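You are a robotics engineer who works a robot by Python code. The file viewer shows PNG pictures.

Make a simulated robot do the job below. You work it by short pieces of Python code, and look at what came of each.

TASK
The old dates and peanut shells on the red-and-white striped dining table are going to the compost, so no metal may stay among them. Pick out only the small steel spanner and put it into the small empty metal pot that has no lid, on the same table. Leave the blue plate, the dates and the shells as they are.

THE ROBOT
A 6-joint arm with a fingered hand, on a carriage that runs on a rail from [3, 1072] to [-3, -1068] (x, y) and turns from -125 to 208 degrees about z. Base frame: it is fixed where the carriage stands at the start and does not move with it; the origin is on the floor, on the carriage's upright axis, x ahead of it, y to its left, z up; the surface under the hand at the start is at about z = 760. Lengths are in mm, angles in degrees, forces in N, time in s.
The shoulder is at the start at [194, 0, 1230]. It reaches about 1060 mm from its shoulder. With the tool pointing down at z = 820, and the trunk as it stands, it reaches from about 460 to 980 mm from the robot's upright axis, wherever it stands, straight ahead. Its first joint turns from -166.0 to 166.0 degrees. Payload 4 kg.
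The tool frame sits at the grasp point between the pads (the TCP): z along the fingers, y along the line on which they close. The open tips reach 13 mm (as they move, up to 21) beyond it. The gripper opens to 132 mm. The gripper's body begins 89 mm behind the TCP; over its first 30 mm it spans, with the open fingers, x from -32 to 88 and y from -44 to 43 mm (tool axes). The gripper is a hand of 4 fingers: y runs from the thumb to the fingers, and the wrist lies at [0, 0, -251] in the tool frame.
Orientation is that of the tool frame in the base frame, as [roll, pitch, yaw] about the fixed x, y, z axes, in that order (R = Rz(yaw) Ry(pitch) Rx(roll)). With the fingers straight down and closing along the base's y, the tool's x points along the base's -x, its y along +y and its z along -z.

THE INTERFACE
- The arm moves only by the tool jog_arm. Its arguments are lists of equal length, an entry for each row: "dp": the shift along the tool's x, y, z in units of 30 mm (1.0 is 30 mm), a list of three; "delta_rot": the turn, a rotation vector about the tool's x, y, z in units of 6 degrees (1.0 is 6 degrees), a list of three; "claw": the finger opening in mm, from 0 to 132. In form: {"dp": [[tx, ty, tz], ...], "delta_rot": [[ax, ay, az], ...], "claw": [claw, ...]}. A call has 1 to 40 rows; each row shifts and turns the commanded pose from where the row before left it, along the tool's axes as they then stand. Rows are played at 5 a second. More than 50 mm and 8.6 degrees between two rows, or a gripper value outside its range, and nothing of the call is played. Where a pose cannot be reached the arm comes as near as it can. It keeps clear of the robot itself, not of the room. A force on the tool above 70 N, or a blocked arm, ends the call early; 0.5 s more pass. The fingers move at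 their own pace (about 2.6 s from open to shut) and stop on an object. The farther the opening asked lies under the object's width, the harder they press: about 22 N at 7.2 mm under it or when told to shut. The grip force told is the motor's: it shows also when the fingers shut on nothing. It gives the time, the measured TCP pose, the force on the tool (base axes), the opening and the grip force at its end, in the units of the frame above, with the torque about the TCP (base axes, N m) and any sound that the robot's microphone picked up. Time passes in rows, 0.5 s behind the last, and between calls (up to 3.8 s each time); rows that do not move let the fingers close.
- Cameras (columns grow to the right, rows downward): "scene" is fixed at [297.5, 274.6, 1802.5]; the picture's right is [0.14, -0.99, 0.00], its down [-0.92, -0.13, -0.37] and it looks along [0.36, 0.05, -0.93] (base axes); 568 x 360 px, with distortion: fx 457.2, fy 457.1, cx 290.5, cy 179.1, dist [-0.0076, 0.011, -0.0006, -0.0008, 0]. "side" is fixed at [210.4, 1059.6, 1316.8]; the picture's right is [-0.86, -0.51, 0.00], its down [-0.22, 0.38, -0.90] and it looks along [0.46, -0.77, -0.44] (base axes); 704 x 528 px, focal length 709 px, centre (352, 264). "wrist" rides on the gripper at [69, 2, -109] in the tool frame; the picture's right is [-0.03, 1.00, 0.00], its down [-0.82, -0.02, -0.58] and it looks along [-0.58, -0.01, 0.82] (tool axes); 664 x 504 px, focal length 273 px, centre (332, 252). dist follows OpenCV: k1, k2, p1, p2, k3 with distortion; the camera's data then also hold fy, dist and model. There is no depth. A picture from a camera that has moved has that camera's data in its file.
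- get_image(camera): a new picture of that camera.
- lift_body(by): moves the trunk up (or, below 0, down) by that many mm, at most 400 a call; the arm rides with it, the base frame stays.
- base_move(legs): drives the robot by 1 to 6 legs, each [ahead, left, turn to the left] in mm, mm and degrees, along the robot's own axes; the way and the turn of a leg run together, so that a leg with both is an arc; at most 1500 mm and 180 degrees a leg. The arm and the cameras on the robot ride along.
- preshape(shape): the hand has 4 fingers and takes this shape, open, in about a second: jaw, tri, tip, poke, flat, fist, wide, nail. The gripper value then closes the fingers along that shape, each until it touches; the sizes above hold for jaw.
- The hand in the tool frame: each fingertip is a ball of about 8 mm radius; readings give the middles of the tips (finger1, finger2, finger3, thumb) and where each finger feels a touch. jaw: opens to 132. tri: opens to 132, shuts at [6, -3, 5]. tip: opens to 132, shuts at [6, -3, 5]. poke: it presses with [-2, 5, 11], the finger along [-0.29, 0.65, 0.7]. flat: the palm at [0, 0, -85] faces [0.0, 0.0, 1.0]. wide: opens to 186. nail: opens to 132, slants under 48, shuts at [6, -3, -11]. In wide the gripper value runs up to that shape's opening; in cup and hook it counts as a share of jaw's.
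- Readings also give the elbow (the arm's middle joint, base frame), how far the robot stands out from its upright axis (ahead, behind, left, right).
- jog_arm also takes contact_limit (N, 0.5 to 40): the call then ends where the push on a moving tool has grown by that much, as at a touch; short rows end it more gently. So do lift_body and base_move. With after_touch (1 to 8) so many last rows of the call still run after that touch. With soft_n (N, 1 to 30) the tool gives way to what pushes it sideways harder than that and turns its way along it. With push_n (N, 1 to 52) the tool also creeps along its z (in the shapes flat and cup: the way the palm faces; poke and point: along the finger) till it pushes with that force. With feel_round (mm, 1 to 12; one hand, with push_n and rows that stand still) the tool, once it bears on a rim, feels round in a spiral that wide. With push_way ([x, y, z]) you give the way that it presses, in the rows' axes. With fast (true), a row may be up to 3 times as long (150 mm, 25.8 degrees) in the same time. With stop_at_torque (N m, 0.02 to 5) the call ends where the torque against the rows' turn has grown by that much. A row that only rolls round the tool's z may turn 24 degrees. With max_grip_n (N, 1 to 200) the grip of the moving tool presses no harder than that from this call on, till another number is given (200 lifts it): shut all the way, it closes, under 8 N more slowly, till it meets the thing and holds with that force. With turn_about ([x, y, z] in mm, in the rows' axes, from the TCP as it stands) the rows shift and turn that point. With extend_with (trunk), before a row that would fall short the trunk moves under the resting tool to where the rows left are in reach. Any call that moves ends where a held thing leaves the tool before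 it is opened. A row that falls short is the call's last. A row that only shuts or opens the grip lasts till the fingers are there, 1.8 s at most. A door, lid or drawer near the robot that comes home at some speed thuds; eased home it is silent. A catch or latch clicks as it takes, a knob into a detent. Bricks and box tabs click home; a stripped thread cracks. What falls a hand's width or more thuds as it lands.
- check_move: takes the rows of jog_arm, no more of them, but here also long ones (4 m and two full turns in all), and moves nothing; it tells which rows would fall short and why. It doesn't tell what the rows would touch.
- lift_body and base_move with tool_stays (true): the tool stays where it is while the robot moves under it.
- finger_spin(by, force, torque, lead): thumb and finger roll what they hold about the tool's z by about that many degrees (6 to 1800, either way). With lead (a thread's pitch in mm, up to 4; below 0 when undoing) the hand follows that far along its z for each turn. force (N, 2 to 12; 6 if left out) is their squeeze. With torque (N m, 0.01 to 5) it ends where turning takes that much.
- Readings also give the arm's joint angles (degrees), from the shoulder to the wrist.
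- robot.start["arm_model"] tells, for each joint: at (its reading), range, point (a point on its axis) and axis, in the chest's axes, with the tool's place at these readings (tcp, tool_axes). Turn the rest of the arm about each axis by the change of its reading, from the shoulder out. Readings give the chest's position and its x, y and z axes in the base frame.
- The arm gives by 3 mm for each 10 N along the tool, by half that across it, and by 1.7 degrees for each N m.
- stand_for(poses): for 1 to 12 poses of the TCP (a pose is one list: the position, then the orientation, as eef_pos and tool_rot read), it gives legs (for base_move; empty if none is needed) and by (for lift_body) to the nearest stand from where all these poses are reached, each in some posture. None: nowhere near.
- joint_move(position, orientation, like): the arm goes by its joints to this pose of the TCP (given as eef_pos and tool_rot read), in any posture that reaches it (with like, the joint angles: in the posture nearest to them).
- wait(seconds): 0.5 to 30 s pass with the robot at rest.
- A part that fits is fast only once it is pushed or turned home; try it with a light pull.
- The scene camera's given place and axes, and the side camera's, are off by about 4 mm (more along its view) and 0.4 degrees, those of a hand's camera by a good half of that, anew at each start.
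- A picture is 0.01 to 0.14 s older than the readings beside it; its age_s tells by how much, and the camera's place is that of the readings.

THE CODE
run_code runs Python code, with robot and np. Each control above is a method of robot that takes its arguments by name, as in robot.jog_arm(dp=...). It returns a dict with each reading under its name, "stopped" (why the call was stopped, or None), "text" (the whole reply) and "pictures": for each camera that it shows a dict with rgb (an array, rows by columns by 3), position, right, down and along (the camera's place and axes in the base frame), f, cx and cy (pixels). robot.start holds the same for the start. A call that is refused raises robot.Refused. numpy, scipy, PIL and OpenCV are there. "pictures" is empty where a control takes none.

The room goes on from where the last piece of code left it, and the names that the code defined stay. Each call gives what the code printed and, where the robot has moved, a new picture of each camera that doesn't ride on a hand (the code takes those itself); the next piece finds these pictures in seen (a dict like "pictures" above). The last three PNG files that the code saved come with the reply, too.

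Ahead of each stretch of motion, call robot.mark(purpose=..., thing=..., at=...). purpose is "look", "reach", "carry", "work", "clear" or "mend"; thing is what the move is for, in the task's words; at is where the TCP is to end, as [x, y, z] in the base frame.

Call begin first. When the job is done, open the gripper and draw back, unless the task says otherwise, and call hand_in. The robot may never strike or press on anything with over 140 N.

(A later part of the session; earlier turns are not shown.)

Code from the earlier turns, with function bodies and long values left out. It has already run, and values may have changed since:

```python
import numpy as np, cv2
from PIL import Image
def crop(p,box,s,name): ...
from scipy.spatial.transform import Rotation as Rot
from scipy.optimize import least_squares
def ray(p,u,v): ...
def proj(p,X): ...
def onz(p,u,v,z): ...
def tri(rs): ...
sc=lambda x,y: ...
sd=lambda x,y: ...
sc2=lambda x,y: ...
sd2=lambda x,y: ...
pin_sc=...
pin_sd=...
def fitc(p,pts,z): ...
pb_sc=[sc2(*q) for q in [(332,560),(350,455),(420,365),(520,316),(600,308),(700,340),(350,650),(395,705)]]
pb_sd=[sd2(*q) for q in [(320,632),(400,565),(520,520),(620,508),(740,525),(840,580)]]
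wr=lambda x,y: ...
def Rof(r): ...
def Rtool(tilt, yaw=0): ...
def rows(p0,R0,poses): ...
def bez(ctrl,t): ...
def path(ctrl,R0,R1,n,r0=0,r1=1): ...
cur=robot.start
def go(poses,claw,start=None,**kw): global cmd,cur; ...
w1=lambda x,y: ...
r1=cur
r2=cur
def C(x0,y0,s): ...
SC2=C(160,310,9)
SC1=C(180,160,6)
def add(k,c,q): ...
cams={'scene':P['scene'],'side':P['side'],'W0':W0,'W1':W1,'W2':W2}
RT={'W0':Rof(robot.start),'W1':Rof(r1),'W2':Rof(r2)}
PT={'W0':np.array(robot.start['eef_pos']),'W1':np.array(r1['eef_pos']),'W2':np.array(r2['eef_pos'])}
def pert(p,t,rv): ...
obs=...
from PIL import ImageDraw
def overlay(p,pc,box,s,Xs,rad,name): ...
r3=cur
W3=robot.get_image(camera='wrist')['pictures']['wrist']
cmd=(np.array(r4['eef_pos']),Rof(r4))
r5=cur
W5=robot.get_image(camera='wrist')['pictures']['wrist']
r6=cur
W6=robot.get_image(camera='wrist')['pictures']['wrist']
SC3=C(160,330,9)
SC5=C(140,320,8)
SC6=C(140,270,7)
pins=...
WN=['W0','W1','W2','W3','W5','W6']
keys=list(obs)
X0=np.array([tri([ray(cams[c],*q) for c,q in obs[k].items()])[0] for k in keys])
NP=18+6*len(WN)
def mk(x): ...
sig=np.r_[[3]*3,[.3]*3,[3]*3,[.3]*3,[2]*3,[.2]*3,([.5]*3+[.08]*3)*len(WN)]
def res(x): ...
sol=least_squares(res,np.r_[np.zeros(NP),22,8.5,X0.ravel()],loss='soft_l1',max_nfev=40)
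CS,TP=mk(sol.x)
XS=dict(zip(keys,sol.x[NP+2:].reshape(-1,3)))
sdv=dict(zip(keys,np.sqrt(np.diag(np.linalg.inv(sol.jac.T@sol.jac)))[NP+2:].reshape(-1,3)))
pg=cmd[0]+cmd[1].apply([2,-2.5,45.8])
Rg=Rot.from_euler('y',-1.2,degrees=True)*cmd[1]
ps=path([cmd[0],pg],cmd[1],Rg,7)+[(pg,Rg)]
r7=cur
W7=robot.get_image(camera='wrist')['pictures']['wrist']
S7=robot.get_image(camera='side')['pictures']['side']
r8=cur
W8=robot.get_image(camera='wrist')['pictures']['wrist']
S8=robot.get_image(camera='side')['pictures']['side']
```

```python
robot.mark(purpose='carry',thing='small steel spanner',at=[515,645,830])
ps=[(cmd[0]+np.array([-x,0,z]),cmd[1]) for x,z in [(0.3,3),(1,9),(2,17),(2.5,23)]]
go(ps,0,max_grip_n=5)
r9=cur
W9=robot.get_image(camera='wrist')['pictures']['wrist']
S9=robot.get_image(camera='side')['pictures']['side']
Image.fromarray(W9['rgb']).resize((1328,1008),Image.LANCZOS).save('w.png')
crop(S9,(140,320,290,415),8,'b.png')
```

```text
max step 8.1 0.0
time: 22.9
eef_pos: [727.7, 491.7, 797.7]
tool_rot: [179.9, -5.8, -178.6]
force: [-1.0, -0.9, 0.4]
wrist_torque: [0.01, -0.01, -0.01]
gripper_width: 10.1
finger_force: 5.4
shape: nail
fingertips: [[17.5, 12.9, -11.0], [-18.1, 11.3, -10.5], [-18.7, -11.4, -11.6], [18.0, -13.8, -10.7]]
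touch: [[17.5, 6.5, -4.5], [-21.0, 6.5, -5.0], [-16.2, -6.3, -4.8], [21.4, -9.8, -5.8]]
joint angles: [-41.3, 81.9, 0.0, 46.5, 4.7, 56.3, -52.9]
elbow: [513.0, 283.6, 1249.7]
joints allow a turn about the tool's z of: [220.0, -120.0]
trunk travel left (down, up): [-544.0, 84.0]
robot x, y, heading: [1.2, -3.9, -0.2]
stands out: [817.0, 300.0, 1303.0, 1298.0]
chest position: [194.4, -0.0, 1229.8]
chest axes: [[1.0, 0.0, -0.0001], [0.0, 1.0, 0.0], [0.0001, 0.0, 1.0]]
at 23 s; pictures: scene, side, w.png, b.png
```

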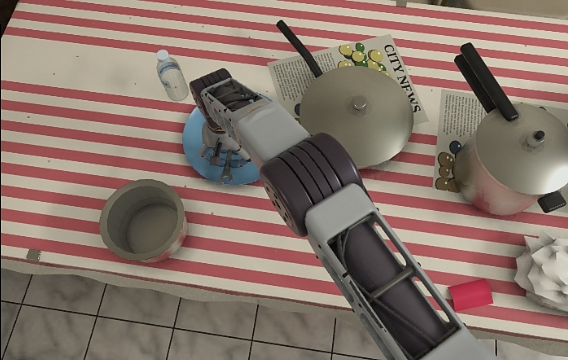

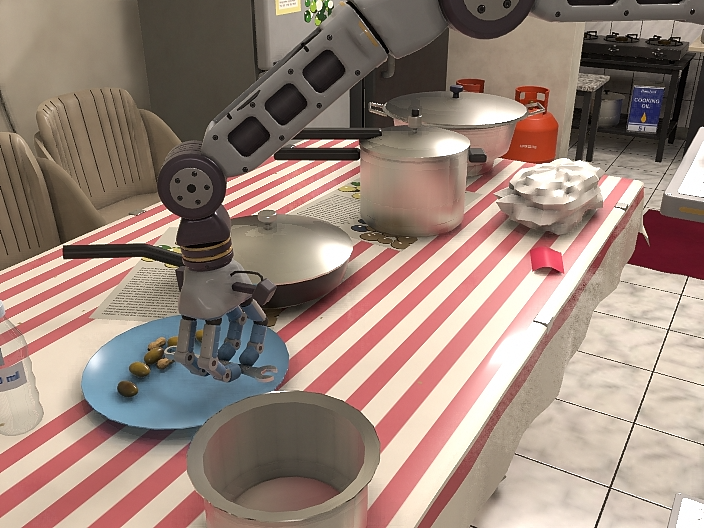

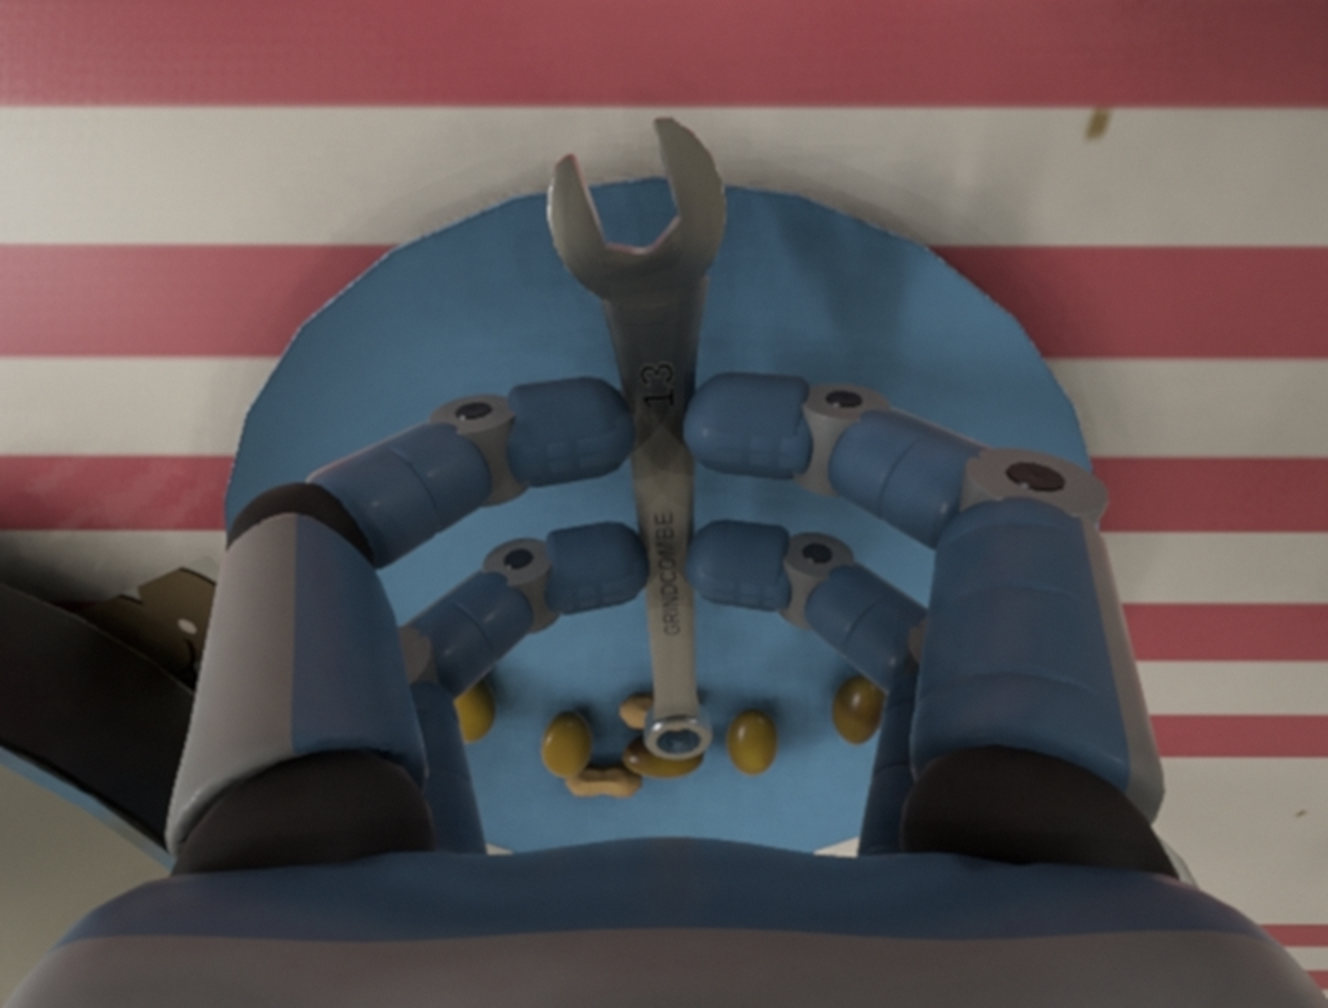

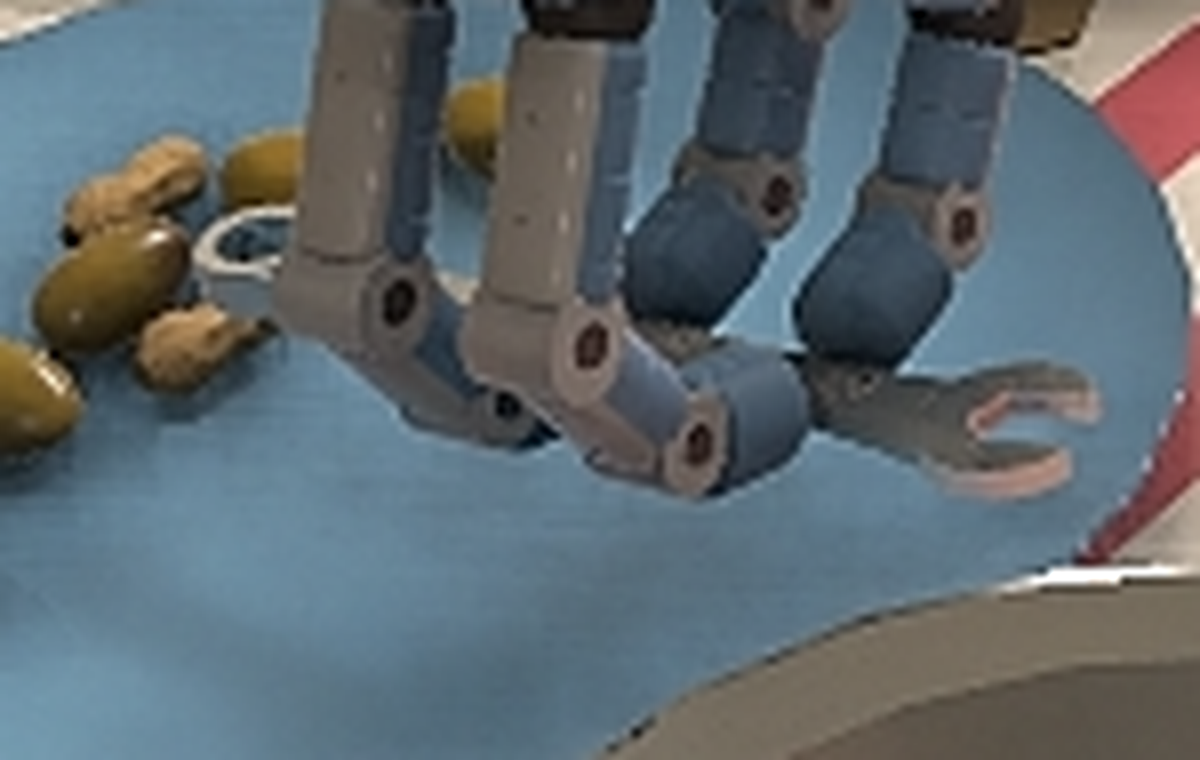

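```python
def wcam(Wk,r):
    R=Rof(r);return pert(Wk,R.apply(sol.x[12:15]),R.apply(sol.x[15:18]))
def totool(r,X): return Rof(r).inv().apply(X-np.array(r['eef_pos']))
for nm,Wk,r,L in [('9',W9,r9,{'pip1':((1035,476),(592,345)),'dip1':((843,399),(698,444)),'dip2':((816,553),(507,404)),'dipT':((473,410),(962,227)),'dip3':((517,559),(776,196)),'13':((657,385),(860,380)),'ring':((677,738),(255,240)),'tipL':((574,154),(1095,390)),'tipR':((656,120),(1062,448))}),
                  ('7',W7,r7,{'pip1':((1092,488),(570,485)),'dip1':((893,402),(668,598))})]:
    for k,(a,b) in L.items():
        X,e=tri([ray(wcam(Wk,r),*w1(*a)),ray(CS['side'],*SC5(*b))]);print(nm,k,totool(r,X),e)
# side-only points, on their known x plane in the tool frame
def onx(r,p,q,x):
    o,d=ray(p,*q);o=totool(r,o);d=Rof(r).inv().apply(d);return o+d*(x-o[0])/d[0]
print('pip3 @25',onx(r7,CS['side'],SC5(843,88),-11),'pip3 @10',onx(r8,CS['side'],SC5(826,112),-11),'pip2',onx(r8,CS['side'],SC5(406,430),-11))
for z in [852,855,858]:
    print(z,'in',fitc(CS['scene'],np.array(pin_sc)+.25,z),fitc(CS['side'],np.array(pin_sd)+.25,z))
for z in [757,760,763]:
    print('bottom',z,fitc(CS['scene'],np.array(pb_sc)+.25,z),fitc(CS['side'],np.array(pb_sd)+.25,z))
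st_sc=[sc2(*q) for q in [(275,555),(295,440),(380,330),(500,268),(600,258),(700,285),(300,650)]]
st_sd=[sd2(*q) for q in [(270,560),(350,490),(480,440),(620,420),(760,440),(880,510)]]
for z in [775,780,785,790]: print('step',z,fitc(CS['scene'],st_sc,z),fitc(CS['side'],st_sd,z))
crop(S9,(150,250,300,400),7,'b.png')
```

```text
9 pip1 [ 26.1  50.9 -44.5] [0.3, 0.3]
9 dip1 [ 25.1  31.9 -15.8] [0.0, 0.0]
9 dip2 [-12.8  32.1 -14.6] [0.3, 0.3]
9 dipT [ 24.4 -37.3 -15.3] [0.1, 0.1]
9 dip3 [-13.3 -36.3 -14.1] [0.2, 0.2]
9 13 [26.3 -3.3 -7.1] [1.2, 1.2]
9 ring [-95.9  -0.4  -8.4] [0.0, 0.0]
9 tipL [ 64.4 -14.7  -6.7] [0.3, 0.3]
9 tipR [68.  -1.2 -5.2] [0.3, 0.3]
7 pip1 [ 26.7  58.6 -47.7] [0.5, 0.5]
7 dip1 [ 25.9  42.2 -17.6] [0.5, 0.5]
pip3 @25 [-11.  -56.8 -47.2] pip3 @10 [-11.  -54.2 -43. ] pip2 [-11.   50.7 -43.3]
852 in (array([537.9, 637.9,  76.6]), 0.8) (array([538.9, 631.5,  77.2]), 0.55)
855 in (array([537.1, 636.8,  76.4]), 0.8) (array([536.8, 634.3,  76.7]), 0.54)
858 in (array([536.4, 635.7,  76.2]), 0.8) (array([534.7, 637. ,  76.2]), 0.54)
bottom 757 (array([537.6, 638.3,  67.9]), 0.53) (array([539.4, 631.9,  67.8]), 0.27)
bottom 760 (array([536.9, 637.3,  67.7]), 0.53) (array([537.6, 634.2,  67.5]), 0.27)
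bottom 763 (array([536.2, 636.2,  67.5]), 0.53) (array([535.9, 636.5,  67.1]), 0.27)
step 775 (array([537.7, 637.5,  78.5]), 0.43) (array([539.8, 633.4,  77.4]), 0.57)
step 780 (array([536.5, 635.7,  78.1]), 0.43) (array([536.7, 637.4,  76.7]), 0.56)
step 785 (array([535.4, 633.9,  77.7]), 0.43) (array([533.7, 641.3,  76. ]), 0.56)
step 790 (array([534.2, 632.2,  77.4]), 0.43) (array([530.7, 645.2,  75.3]), 0.55)
at 23 s; pictures: b.png
```

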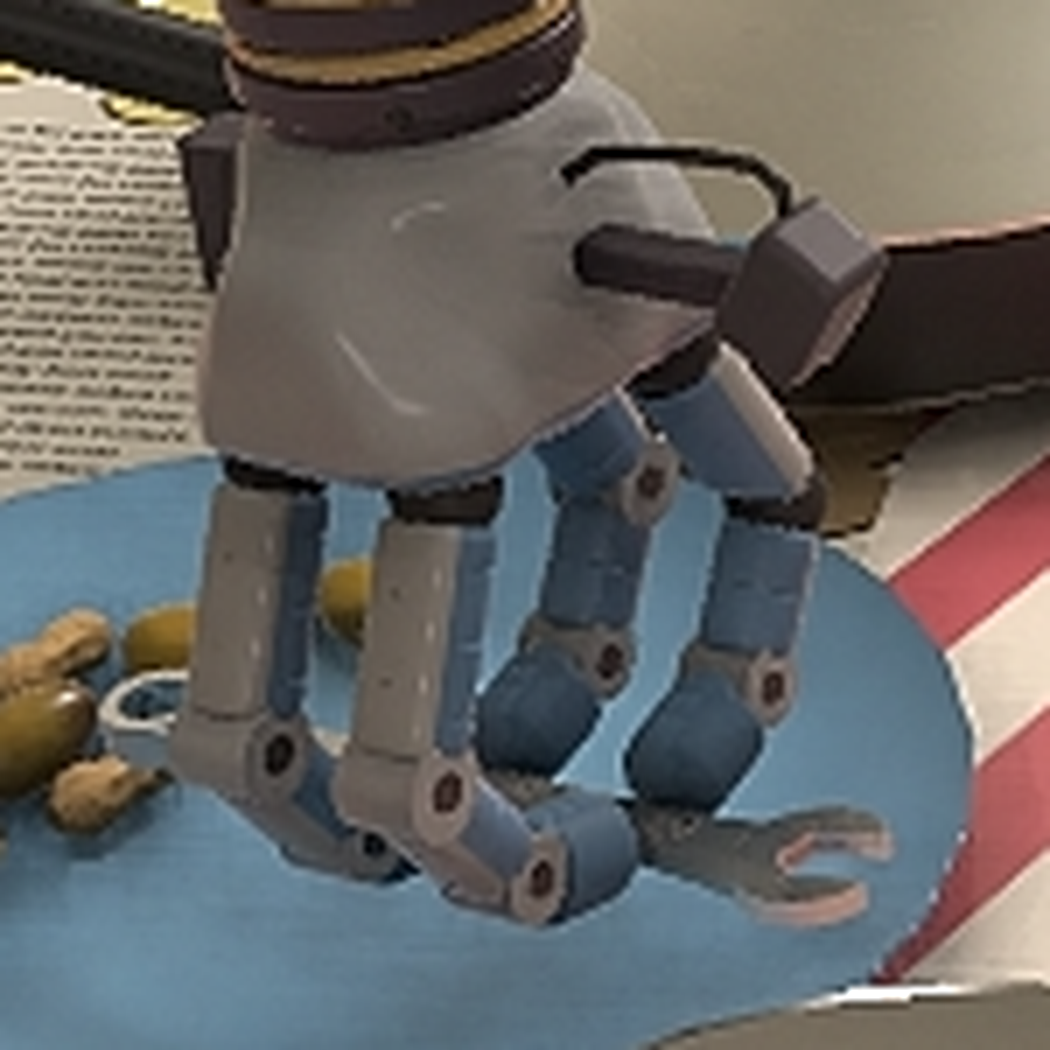

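```python
PC=np.array([536.5,636.]);RIM=857;FL=761.5
prof=np.array([[0,FL],[67.5,FL],[76.5,780],[76.3,RIM],[92,RIM],[92,RIM-2],[79,RIM-2],[79,757]])
def potd(X):
    q=np.c_[np.linalg.norm(X[:,:2]-PC,axis=1),X[:,2]];D=[]
    for a,b in zip(prof[:-1],prof[1:]):
        t=np.clip((q-a)@(b-a)/((b-a)@(b-a)),0,1);D.append(np.linalg.norm(q-(a+t[:,None]*(b-a)),axis=1))
    return np.min(D,0)
def hand(op):
    f=(op-10)/15;pts=[]
    for x in(-18,18):
        for s in(-1,1):
            ch=np.array([[x,s*(12+8.7*f),-11],[x,s*(34+8*f),-15-2.5*f],[x,s*(52.5+5.2*f),-44-3.5*f],[x,s*36,-92]])
            for a,b in zip(ch[:-1],ch[1:]): pts+=list(np.linspace(a,b,12))
    body=[[-35,y,z] for y in np.linspace(-46,46,9) for z in np.linspace(-86,-140,8)]+[[-48,y,z] for y in(-20,0,20) for z in(-120,-135,-150)]+[[88,y,-89] for y in (-20,0,20)]
    return np.array(pts),np.array(body)
RINGLOW=np.array([-103.5,-0.5,-1.])
def place(a,th,yaw,h=0):
    R=Rtool(th,yaw);d=np.array([np.cos(np.radians(yaw)),np.sin(np.radians(yaw))])
    return np.r_[PC+a*d,FL+h]-R.apply(RINGLOW),R
shank=np.array([[x,-2,-3] for x in np.linspace(-60,45,30)]+[[x,y,-2.5] for x,y in[(50,-17),(50,9),(58,-18),(58,9),(64,-15),(68,-1),(66,3)]])
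for th in(36,38,40,42,45,48):
    o=[]
    for a in(44,50,56,62):
        p,R=place(a,th,0);F,B=hand(22)
        o.append('a%d f%.1f b%.0f s%.1f'%(a,potd(p+R.apply(F)).min()-9.5,potd(p+R.apply(B)).min(),potd(p+R.apply(shank)).min()))
    print(th,' | '.join(o))
for yaw in(0,-15,-25,-35,-50):
    p,R=place(52,41,yaw)
    dp,dr=rows(*cmd,[(cmd[0]+[-20,20,90],Rtool(10)),(p+[0,0,125],R),(p,R)])
    t=robot.check_move(dp=dp,delta_rot=dr,claw=[0]*3)['text'].split('\n')[0]
    print(yaw,p,round(np.linalg.norm(p+R.apply([0,0,-251])-[194,0,1230])),t)
```

```text
36 a44 f5.9 b21 s0.6 | a50 f9.0 b18 s0.6 | a56 f8.0 b16 s0.8 | a62 f6.3 b14 s4.7
38 a44 f8.2 b19 s0.2 | a50 f8.6 b16 s4.4 | a56 f7.2 b14 s6.4 | a62 f5.3 b14 s10.5
40 a44 f9.1 b17 s4.7 | a50 f8.0 b15 s8.8 | a56 f6.3 b14 s11.9 | a62 f4.0 b14 s16.1
42 a44 f8.6 b16 s9.9 | a50 f7.1 b14 s13.9 | a56 f5.2 b14 s17.5 | a62 f2.7 b14 s21.6
45 a44 f7.5 b14 s17.7 | a50 f5.6 b13 s21.7 | a56 f3.2 b13 s25.8 | a62 f0.3 b13 s29.8
48 a44 f6.0 b12 s25.5 | a50 f3.7 b12 s29.5 | a56 f0.9 b12 s33.7 | a62 f-2.4 b12 s33.7
0 [509.7 636.5 828.6] 825 would fall short: row 3 (row 3: the arm is stretched; short by 114.0 mm and 0.0 degrees; the last pose is in reach with the trunk moved by -50.0 mm; with extend_with the robot looks for a place from which the rows are in reach)
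-15 [510.8 643.4 828.6] 795 every row is in reach
-25 [512.5 647.8 828.6] 773 every row is in reach
-35 [514.9 651.8 828.6] 750 every row is in reach
-50 [519.7 656.8 828.6] 716 every row is in reach
at 23 s; pictures: scene, side
```

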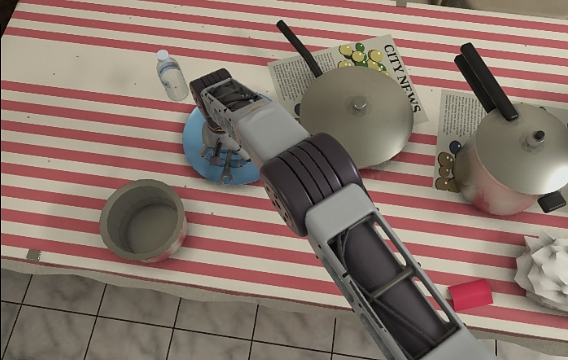

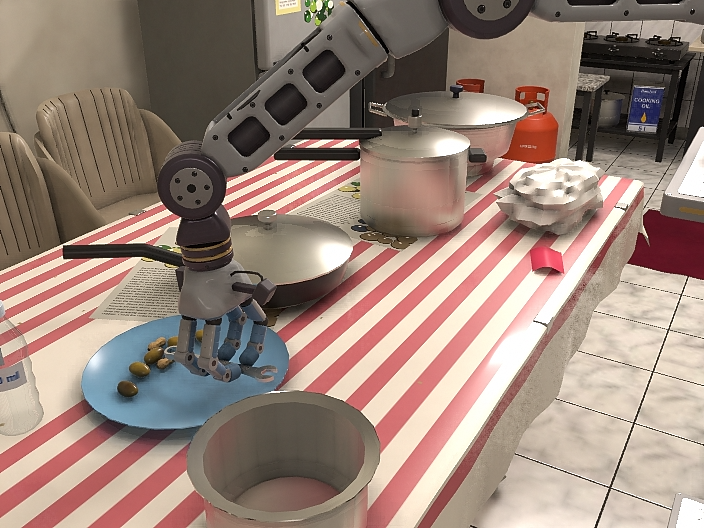

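```python
pP,RP=place(62,37,-35)
pH=pP+np.array([0,0,105.])
ps=path([cmd[0],cmd[0]+[-5,3,150],pH+[25,-18,75],pH],cmd[1],RP,18,0.12,0.92)
span=np.array([[x,y,z] for x in np.linspace(-104,68,30) for y in(-12,8) for z in(-9,0)])
F,B=hand(10)
print([ (round(potd(p+R.apply(span)).min()),round(potd(p+R.apply(F)).min()-9.5)) for p,R in ps])
print([round((p+R.apply(RINGLOW))[2]) for p,R in ps])
dp,dr=rows(*cmd,ps+[(pP,RP)]);t=robot.check_move(dp=dp,delta_rot=dr,claw=[0]*len(dp))['text'];print(t)
ok=t.startswith('every row') and min(potd(p+R.apply(span)).min() for p,R in ps)>10
if ok:
    robot.mark(purpose='carry',thing='small steel spanner',at=pP.round(1).tolist())
    go(ps,0,max_grip_n=5)
    r10=cur
    W10=robot.get_image(camera='wrist')['pictures']['wrist']
    Image.fromarray(W10['rgb']).resize((1328,1008),Image.LANCZOS).save('w.png')
```

```text
[(99, 96), (94, 94), (86, 92), (75, 91), (69, 87), (69, 86), (77, 87), (86, 89), (91, 92), (92, 93), (88, 92), (81, 93), (69, 94), (52, 95), (36, 94), (24, 86), (17, 78), (16, 74)]
[792, 805, 825, 843, 858, 872, 883, 893, 900, 906, 909, 910, 909, 904, 894, 882, 871, 866]
every row is in reach
fingertips at the last pose, as now bent (base frame): [[521.0, 662.0, 843.0], [545.0, 646.0, 822.0], [531.0, 626.0, 822.0], [506.0, 641.0, 843.0]]
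max step 23.2 3.9
time: 27.0
eef_pos: [520.2, 649.3, 927.1]
tool_rot: [-179.6, -37.3, 144.9]
force: [0.0, 0.4, -0.9]
wrist_torque: [0.03, 0.04, 0.0]
gripper_width: 10.1
finger_force: 5.0
shape: nail
fingertips: [[17.5, 12.9, -11.0], [-18.1, 11.3, -10.5], [-18.7, -11.4, -11.6], [18.0, -13.8, -10.7]]
touch: [[16.9, 6.1, -4.7], [-22.7, 6.1, -5.1], [-16.0, -6.3, -5.3], [21.6, -9.4, -5.4]]
joint angles: [-51.3, 69.2, 0.0, 61.5, 43.5, 61.0, -29.6]
elbow: [450.7, 322.4, 1343.4]
joints allow a turn about the tool's z of: [200.0, -140.0]
trunk travel left (down, up): [-544.0, 84.0]
robot x, y, heading: [1.2, -3.9, -0.2]
stands out: [707.0, 300.0, 1303.0, 1298.0]
chest position: [194.3, -0.0, 1229.8]
chest axes: [[1.0, 0.0, 0.0], [0.0, 1.0, 0.0], [0.0, 0.0, 1.0]]
at 27 s; pictures: scene, side, w.png
```

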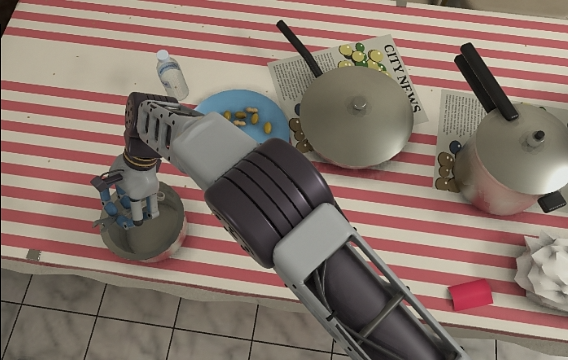

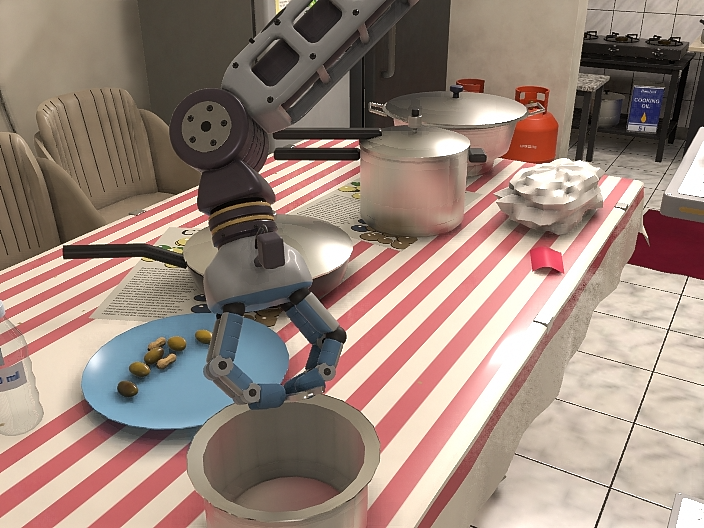

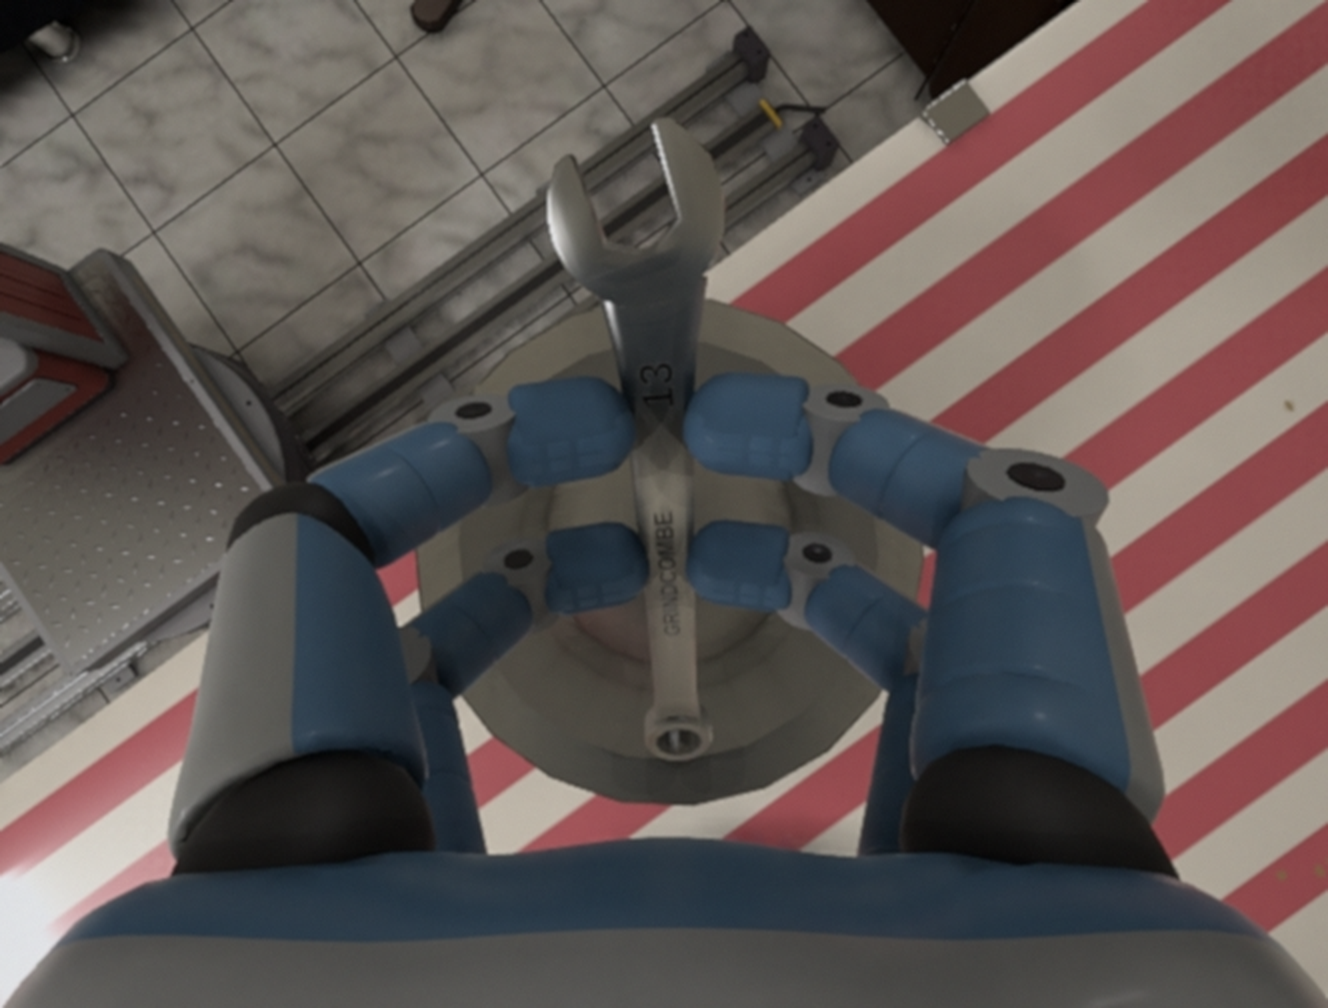

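```python
Wc=wcam(W10,r10)
po=[w1(*q) for q in [(480,390),(525,340),(590,312),(712,299),(785,325),(840,362),(922,555),(888,690),(835,750),(765,788),(690,804),(615,799),(545,775),(490,732),(420,605),(417,550)]]
pi_=[w1(*q) for q in [(565,362),(712,343),(765,363),(879,555),(459,560),(540,715),(610,750),(755,735),(810,700),(505,680)]]
for z in(854,857,860): print(z,fitc(Wc,po,z),fitc(Wc,pi_,z))
im=Image.fromarray(W10['rgb']).resize((1328,1008),Image.LANCZOS);d=ImageDraw.Draw(im);t=np.linspace(0,2*np.pi,80)
for rad,z in((76.3,RIM),(91.5,RIM),(67.5,FL)):
    q=(proj(Wc,np.c_[PC[0]+rad*np.cos(t),PC[1]+rad*np.sin(t),t*0+z])+.25)*2
    d.line([tuple(a) for a in q],fill=(255,255,0))
im.crop((380,260,960,840)).resize((1160,1160)).save('w.png')
print(cmd[0],pP, np.array(r10['eef_pos'])+Rof(r10).apply(RINGLOW))
```

```text
854 (array([535.7, 636.1,  94.3]), 0.76) (array([533.8, 636.1,  77.7]), 0.52)
857 (array([535.6, 636.2,  92.9]), 0.75) (array([533.7, 636.2,  76.6]), 0.51)
860 (array([535.5, 636.4,  91.5]), 0.74) (array([533.7, 636.3,  75.4]), 0.51)
[519.4 648.6 928. ] [519.4 648.6 823. ] [587.8 601.2 865.2]
at 27 s; pictures: w.png
```

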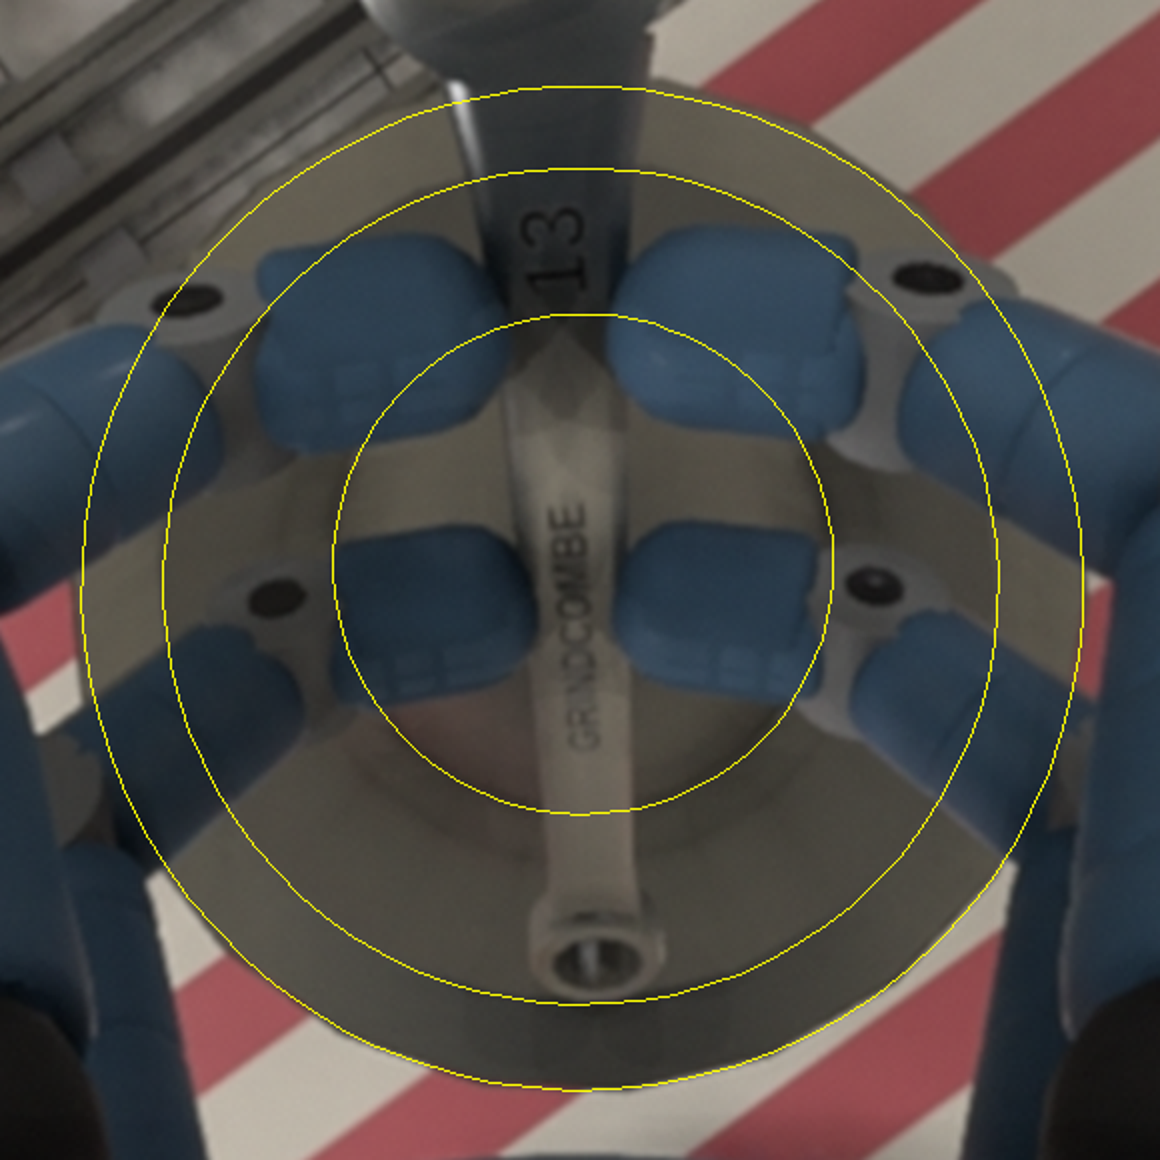

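```python
pT=pP+np.array([-1.8,-0.3,0.5])
robot.mark(purpose='carry',thing='small steel spanner',at=pT.round(1).tolist())
go(path([cmd[0],pT+[-1,0.7,30]],RP,RP,6),0,max_grip_n=5)
if cur['stopped'] is None:
    go([(pT+np.array([-1,0.7,30])*(1-s),RP) for s in np.linspace(1/6,1,6)],0,max_grip_n=5,contact_limit=2)
r11=cur
W11=robot.get_image(camera='wrist')['pictures']['wrist']
Image.fromarray(W11['rgb']).resize((1328,1008),Image.LANCZOS).save('w.png')
crop(robot.get_image(camera='side')['pictures']['side'],(170,340,400,528),5,'b.png')
```

```text
max step 19.7 0.0
time: 28.6
eef_pos: [517.2, 649.2, 854.9]
tool_rot: [-179.5, -37.3, 144.9]
force: [0.5, -0.7, -1.0]
wrist_torque: [0.0, 0.01, 0.0]
gripper_width: 10.1
finger_force: 4.8
shape: nail
fingertips: [[17.5, 12.9, -11.0], [-18.1, 11.3, -10.5], [-18.7, -11.4, -11.6], [18.0, -13.8, -10.7]]
touch: [[16.9, 5.8, -4.1], [-22.5, 6.3, -4.4], [-16.2, -6.6, -4.5], [20.8, -9.2, -4.5]]
joint angles: [-51.4, 76.9, 0.0, 57.0, 44.9, 58.7, -32.1]
elbow: [457.2, 330.5, 1288.2]
joints allow a turn about the tool's z of: [200.0, -140.0]
trunk travel left (down, up): [-544.0, 84.0]
robot x, y, heading: [1.2, -3.9, -0.2]
stands out: [705.0, 300.0, 1303.0, 1298.0]
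chest position: [194.2, -0.0, 1229.8]
chest axes: [[1.0, 0.0, 0.0], [0.0, 1.0, 0.0], [0.0, 0.0, 1.0]]
max step 5.0 0.0
time: 30.3
eef_pos: [518.6, 647.2, 824.6]
tool_rot: [-179.6, -37.1, 144.8]
force: [-0.5, 0.1, -0.5]
wrist_torque: [0.01, -0.04, -0.03]
gripper_width: 10.2
finger_force: 5.3
shape: nail
fingertips: [[17.5, 12.9, -11.0], [-18.1, 11.3, -10.5], [-18.7, -11.4, -11.6], [18.0, -13.8, -10.7]]
touch: [[17.8, 6.5, -4.3], [-22.3, 5.6, -4.8], [-16.2, -6.8, -4.6], [22.2, -9.4, -5.2]]
joint angles: [-51.3, 80.5, 0.0, 54.1, 45.1, 58.2, -32.7]
elbow: [459.9, 329.9, 1258.9]
joints allow a turn about the tool's z of: [200.0, -140.0]
trunk travel left (down, up): [-544.0, 84.0]
robot x, y, heading: [1.2, -3.9, -0.2]
stands out: [705.0, 300.0, 1303.0, 1298.0]
chest position: [194.3, -0.0, 1229.8]
chest axes: [[1.0, 0.0, 0.0], [0.0, 1.0, 0.0], [0.0, 0.0, 1.0]]
at 30 s; pictures: scene, side, w.png, b.png
```

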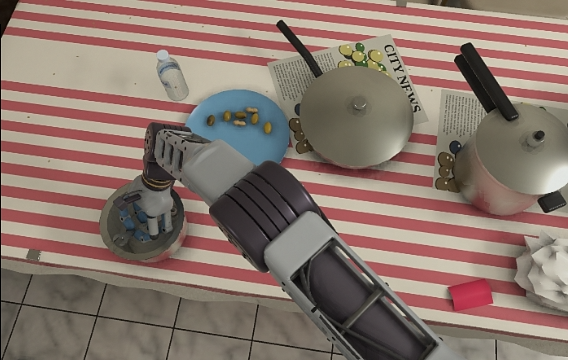

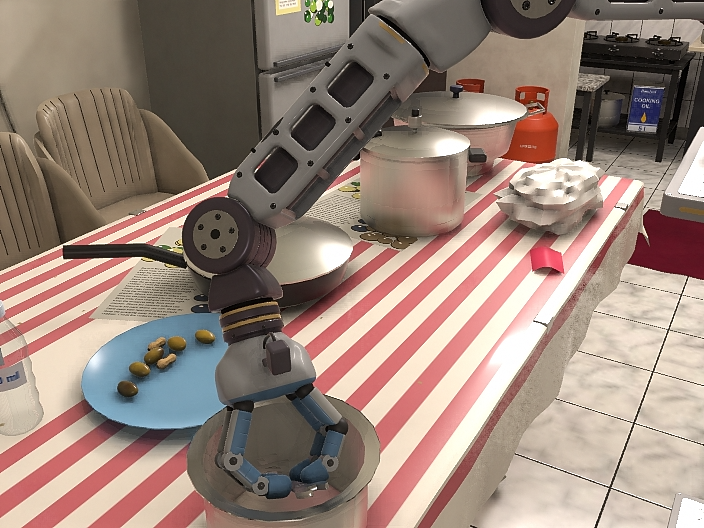

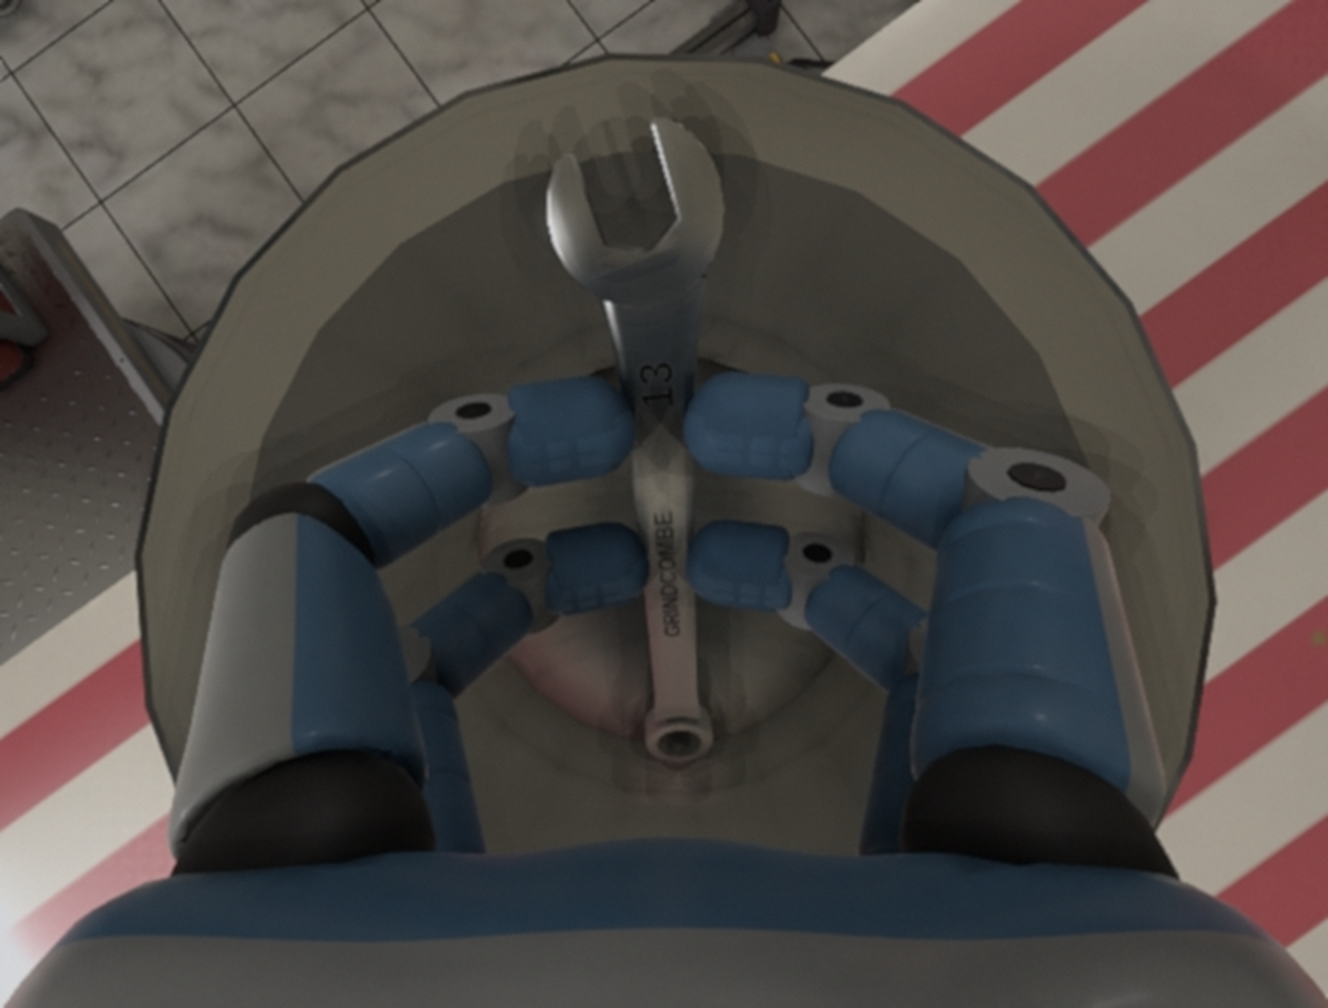

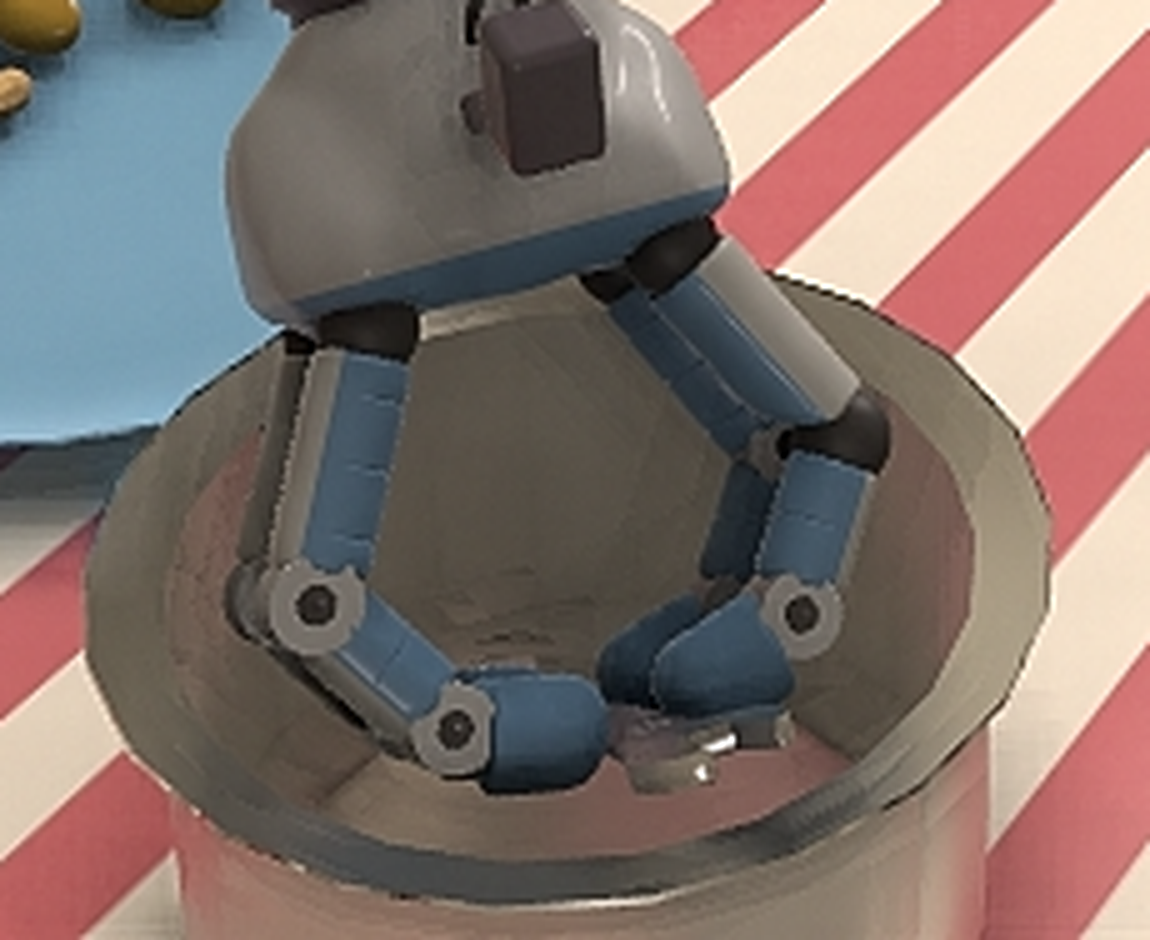

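```python
pE=pT+np.array([25,-18,170.])
robot.mark(purpose='clear',thing='small steel spanner',at=pE.round(1).tolist())
p1=pT+np.array([0,0,-1.5])
go([(p1,RP)]*5,[6,14,19,24,24])
W12=robot.get_image(camera='wrist')['pictures']['wrist']
Image.fromarray(W12['rgb']).resize((1328,1008),Image.LANCZOS).save('a.png')
if 'touch' not in cur['text'] and cur['gripper_width']>20:
    ps=path([p1,p1+[0,0,110],pE],RP,Rtool(20,-35),10,0.45,1)
    F,B=hand(24)
    print([round(potd(p+R.apply(F)).min()-9.5,1) for p,R in ps])
    go(ps,[24]*5+[32,42,52,62,70])
    r13=cur
    W13=robot.get_image(camera='wrist')['pictures']['wrist']
    Image.fromarray(W13['rgb']).resize((1328,1008),Image.LANCZOS).save('w.png')
```

```text
max step 1.5 0.0
time: 32.2
eef_pos: [519.2, 647.1, 822.3]
tool_rot: [-179.6, -37.1, 144.8]
force: [0.1, 0.5, -0.1]
mean force: [-0.09, -0.01, -0.13]
wrist_torque: [-0.01, -0.01, 0.0]
gripper_width: 23.0
finger_force: 0.0
shape: nail
fingertips: [[17.9, 19.9, -10.8], [-17.9, 19.5, -11.3], [-18.3, -19.8, -11.2], [18.4, -19.4, -10.9]]
joint angles: [-51.3, 80.8, 0.0, 53.9, 45.2, 58.1, -32.8]
elbow: [460.8, 332.8, 1259.3]
joints allow a turn about the tool's z of: [200.0, -140.0]
trunk travel left (down, up): [-544.0, 84.0]
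robot x, y, heading: [1.2, -3.9, -0.2]
stands out: [705.0, 300.0, 1303.0, 1298.0]
chest position: [194.3, -0.0, 1229.8]
chest axes: [[1.0, 0.0, 0.0], [0.0, 1.0, 0.0], [0.0, 0.0, 1.0]]
[np.float64(5.2), np.float64(8.8), np.float64(22.4), np.float64(37.0), np.float64(55.8), np.float64(78.0), np.float64(100.9), np.float64(120.9), np.float64(132.3), np.float64(136.9)]
max step 23.7 4.2
time: 34.8
eef_pos: [545.8, 630.3, 994.8]
tool_rot: [-179.8, -19.9, 145.0]
force: [-0.2, 0.6, -0.2]
wrist_torque: [0.0, -0.01, -0.02]
gripper_width: 58.5
finger_force: 0.0
shape: nail
fingertips: [[18.1, 41.3, 0.9], [-17.5, 42.5, 1.2], [-17.7, -40.7, 1.3], [18.3, -42.3, 2.6]]
joint angles: [-54.0, 59.7, 0.0, 64.6, 23.6, 58.7, -14.0]
elbow: [421.6, 313.5, 1409.5]
joints allow a turn about the tool's z of: [180.0, -150.0]
trunk travel left (down, up): [-544.0, 84.0]
robot x, y, heading: [1.2, -3.9, -0.2]
stands out: [681.0, 300.0, 1303.0, 1298.0]
chest position: [194.2, -0.0, 1229.8]
chest axes: [[1.0, 0.0, 0.0], [0.0, 1.0, 0.0], [0.0, 0.0, 1.0]]
at 35 s; pictures: scene, side, a.png, w.png
```

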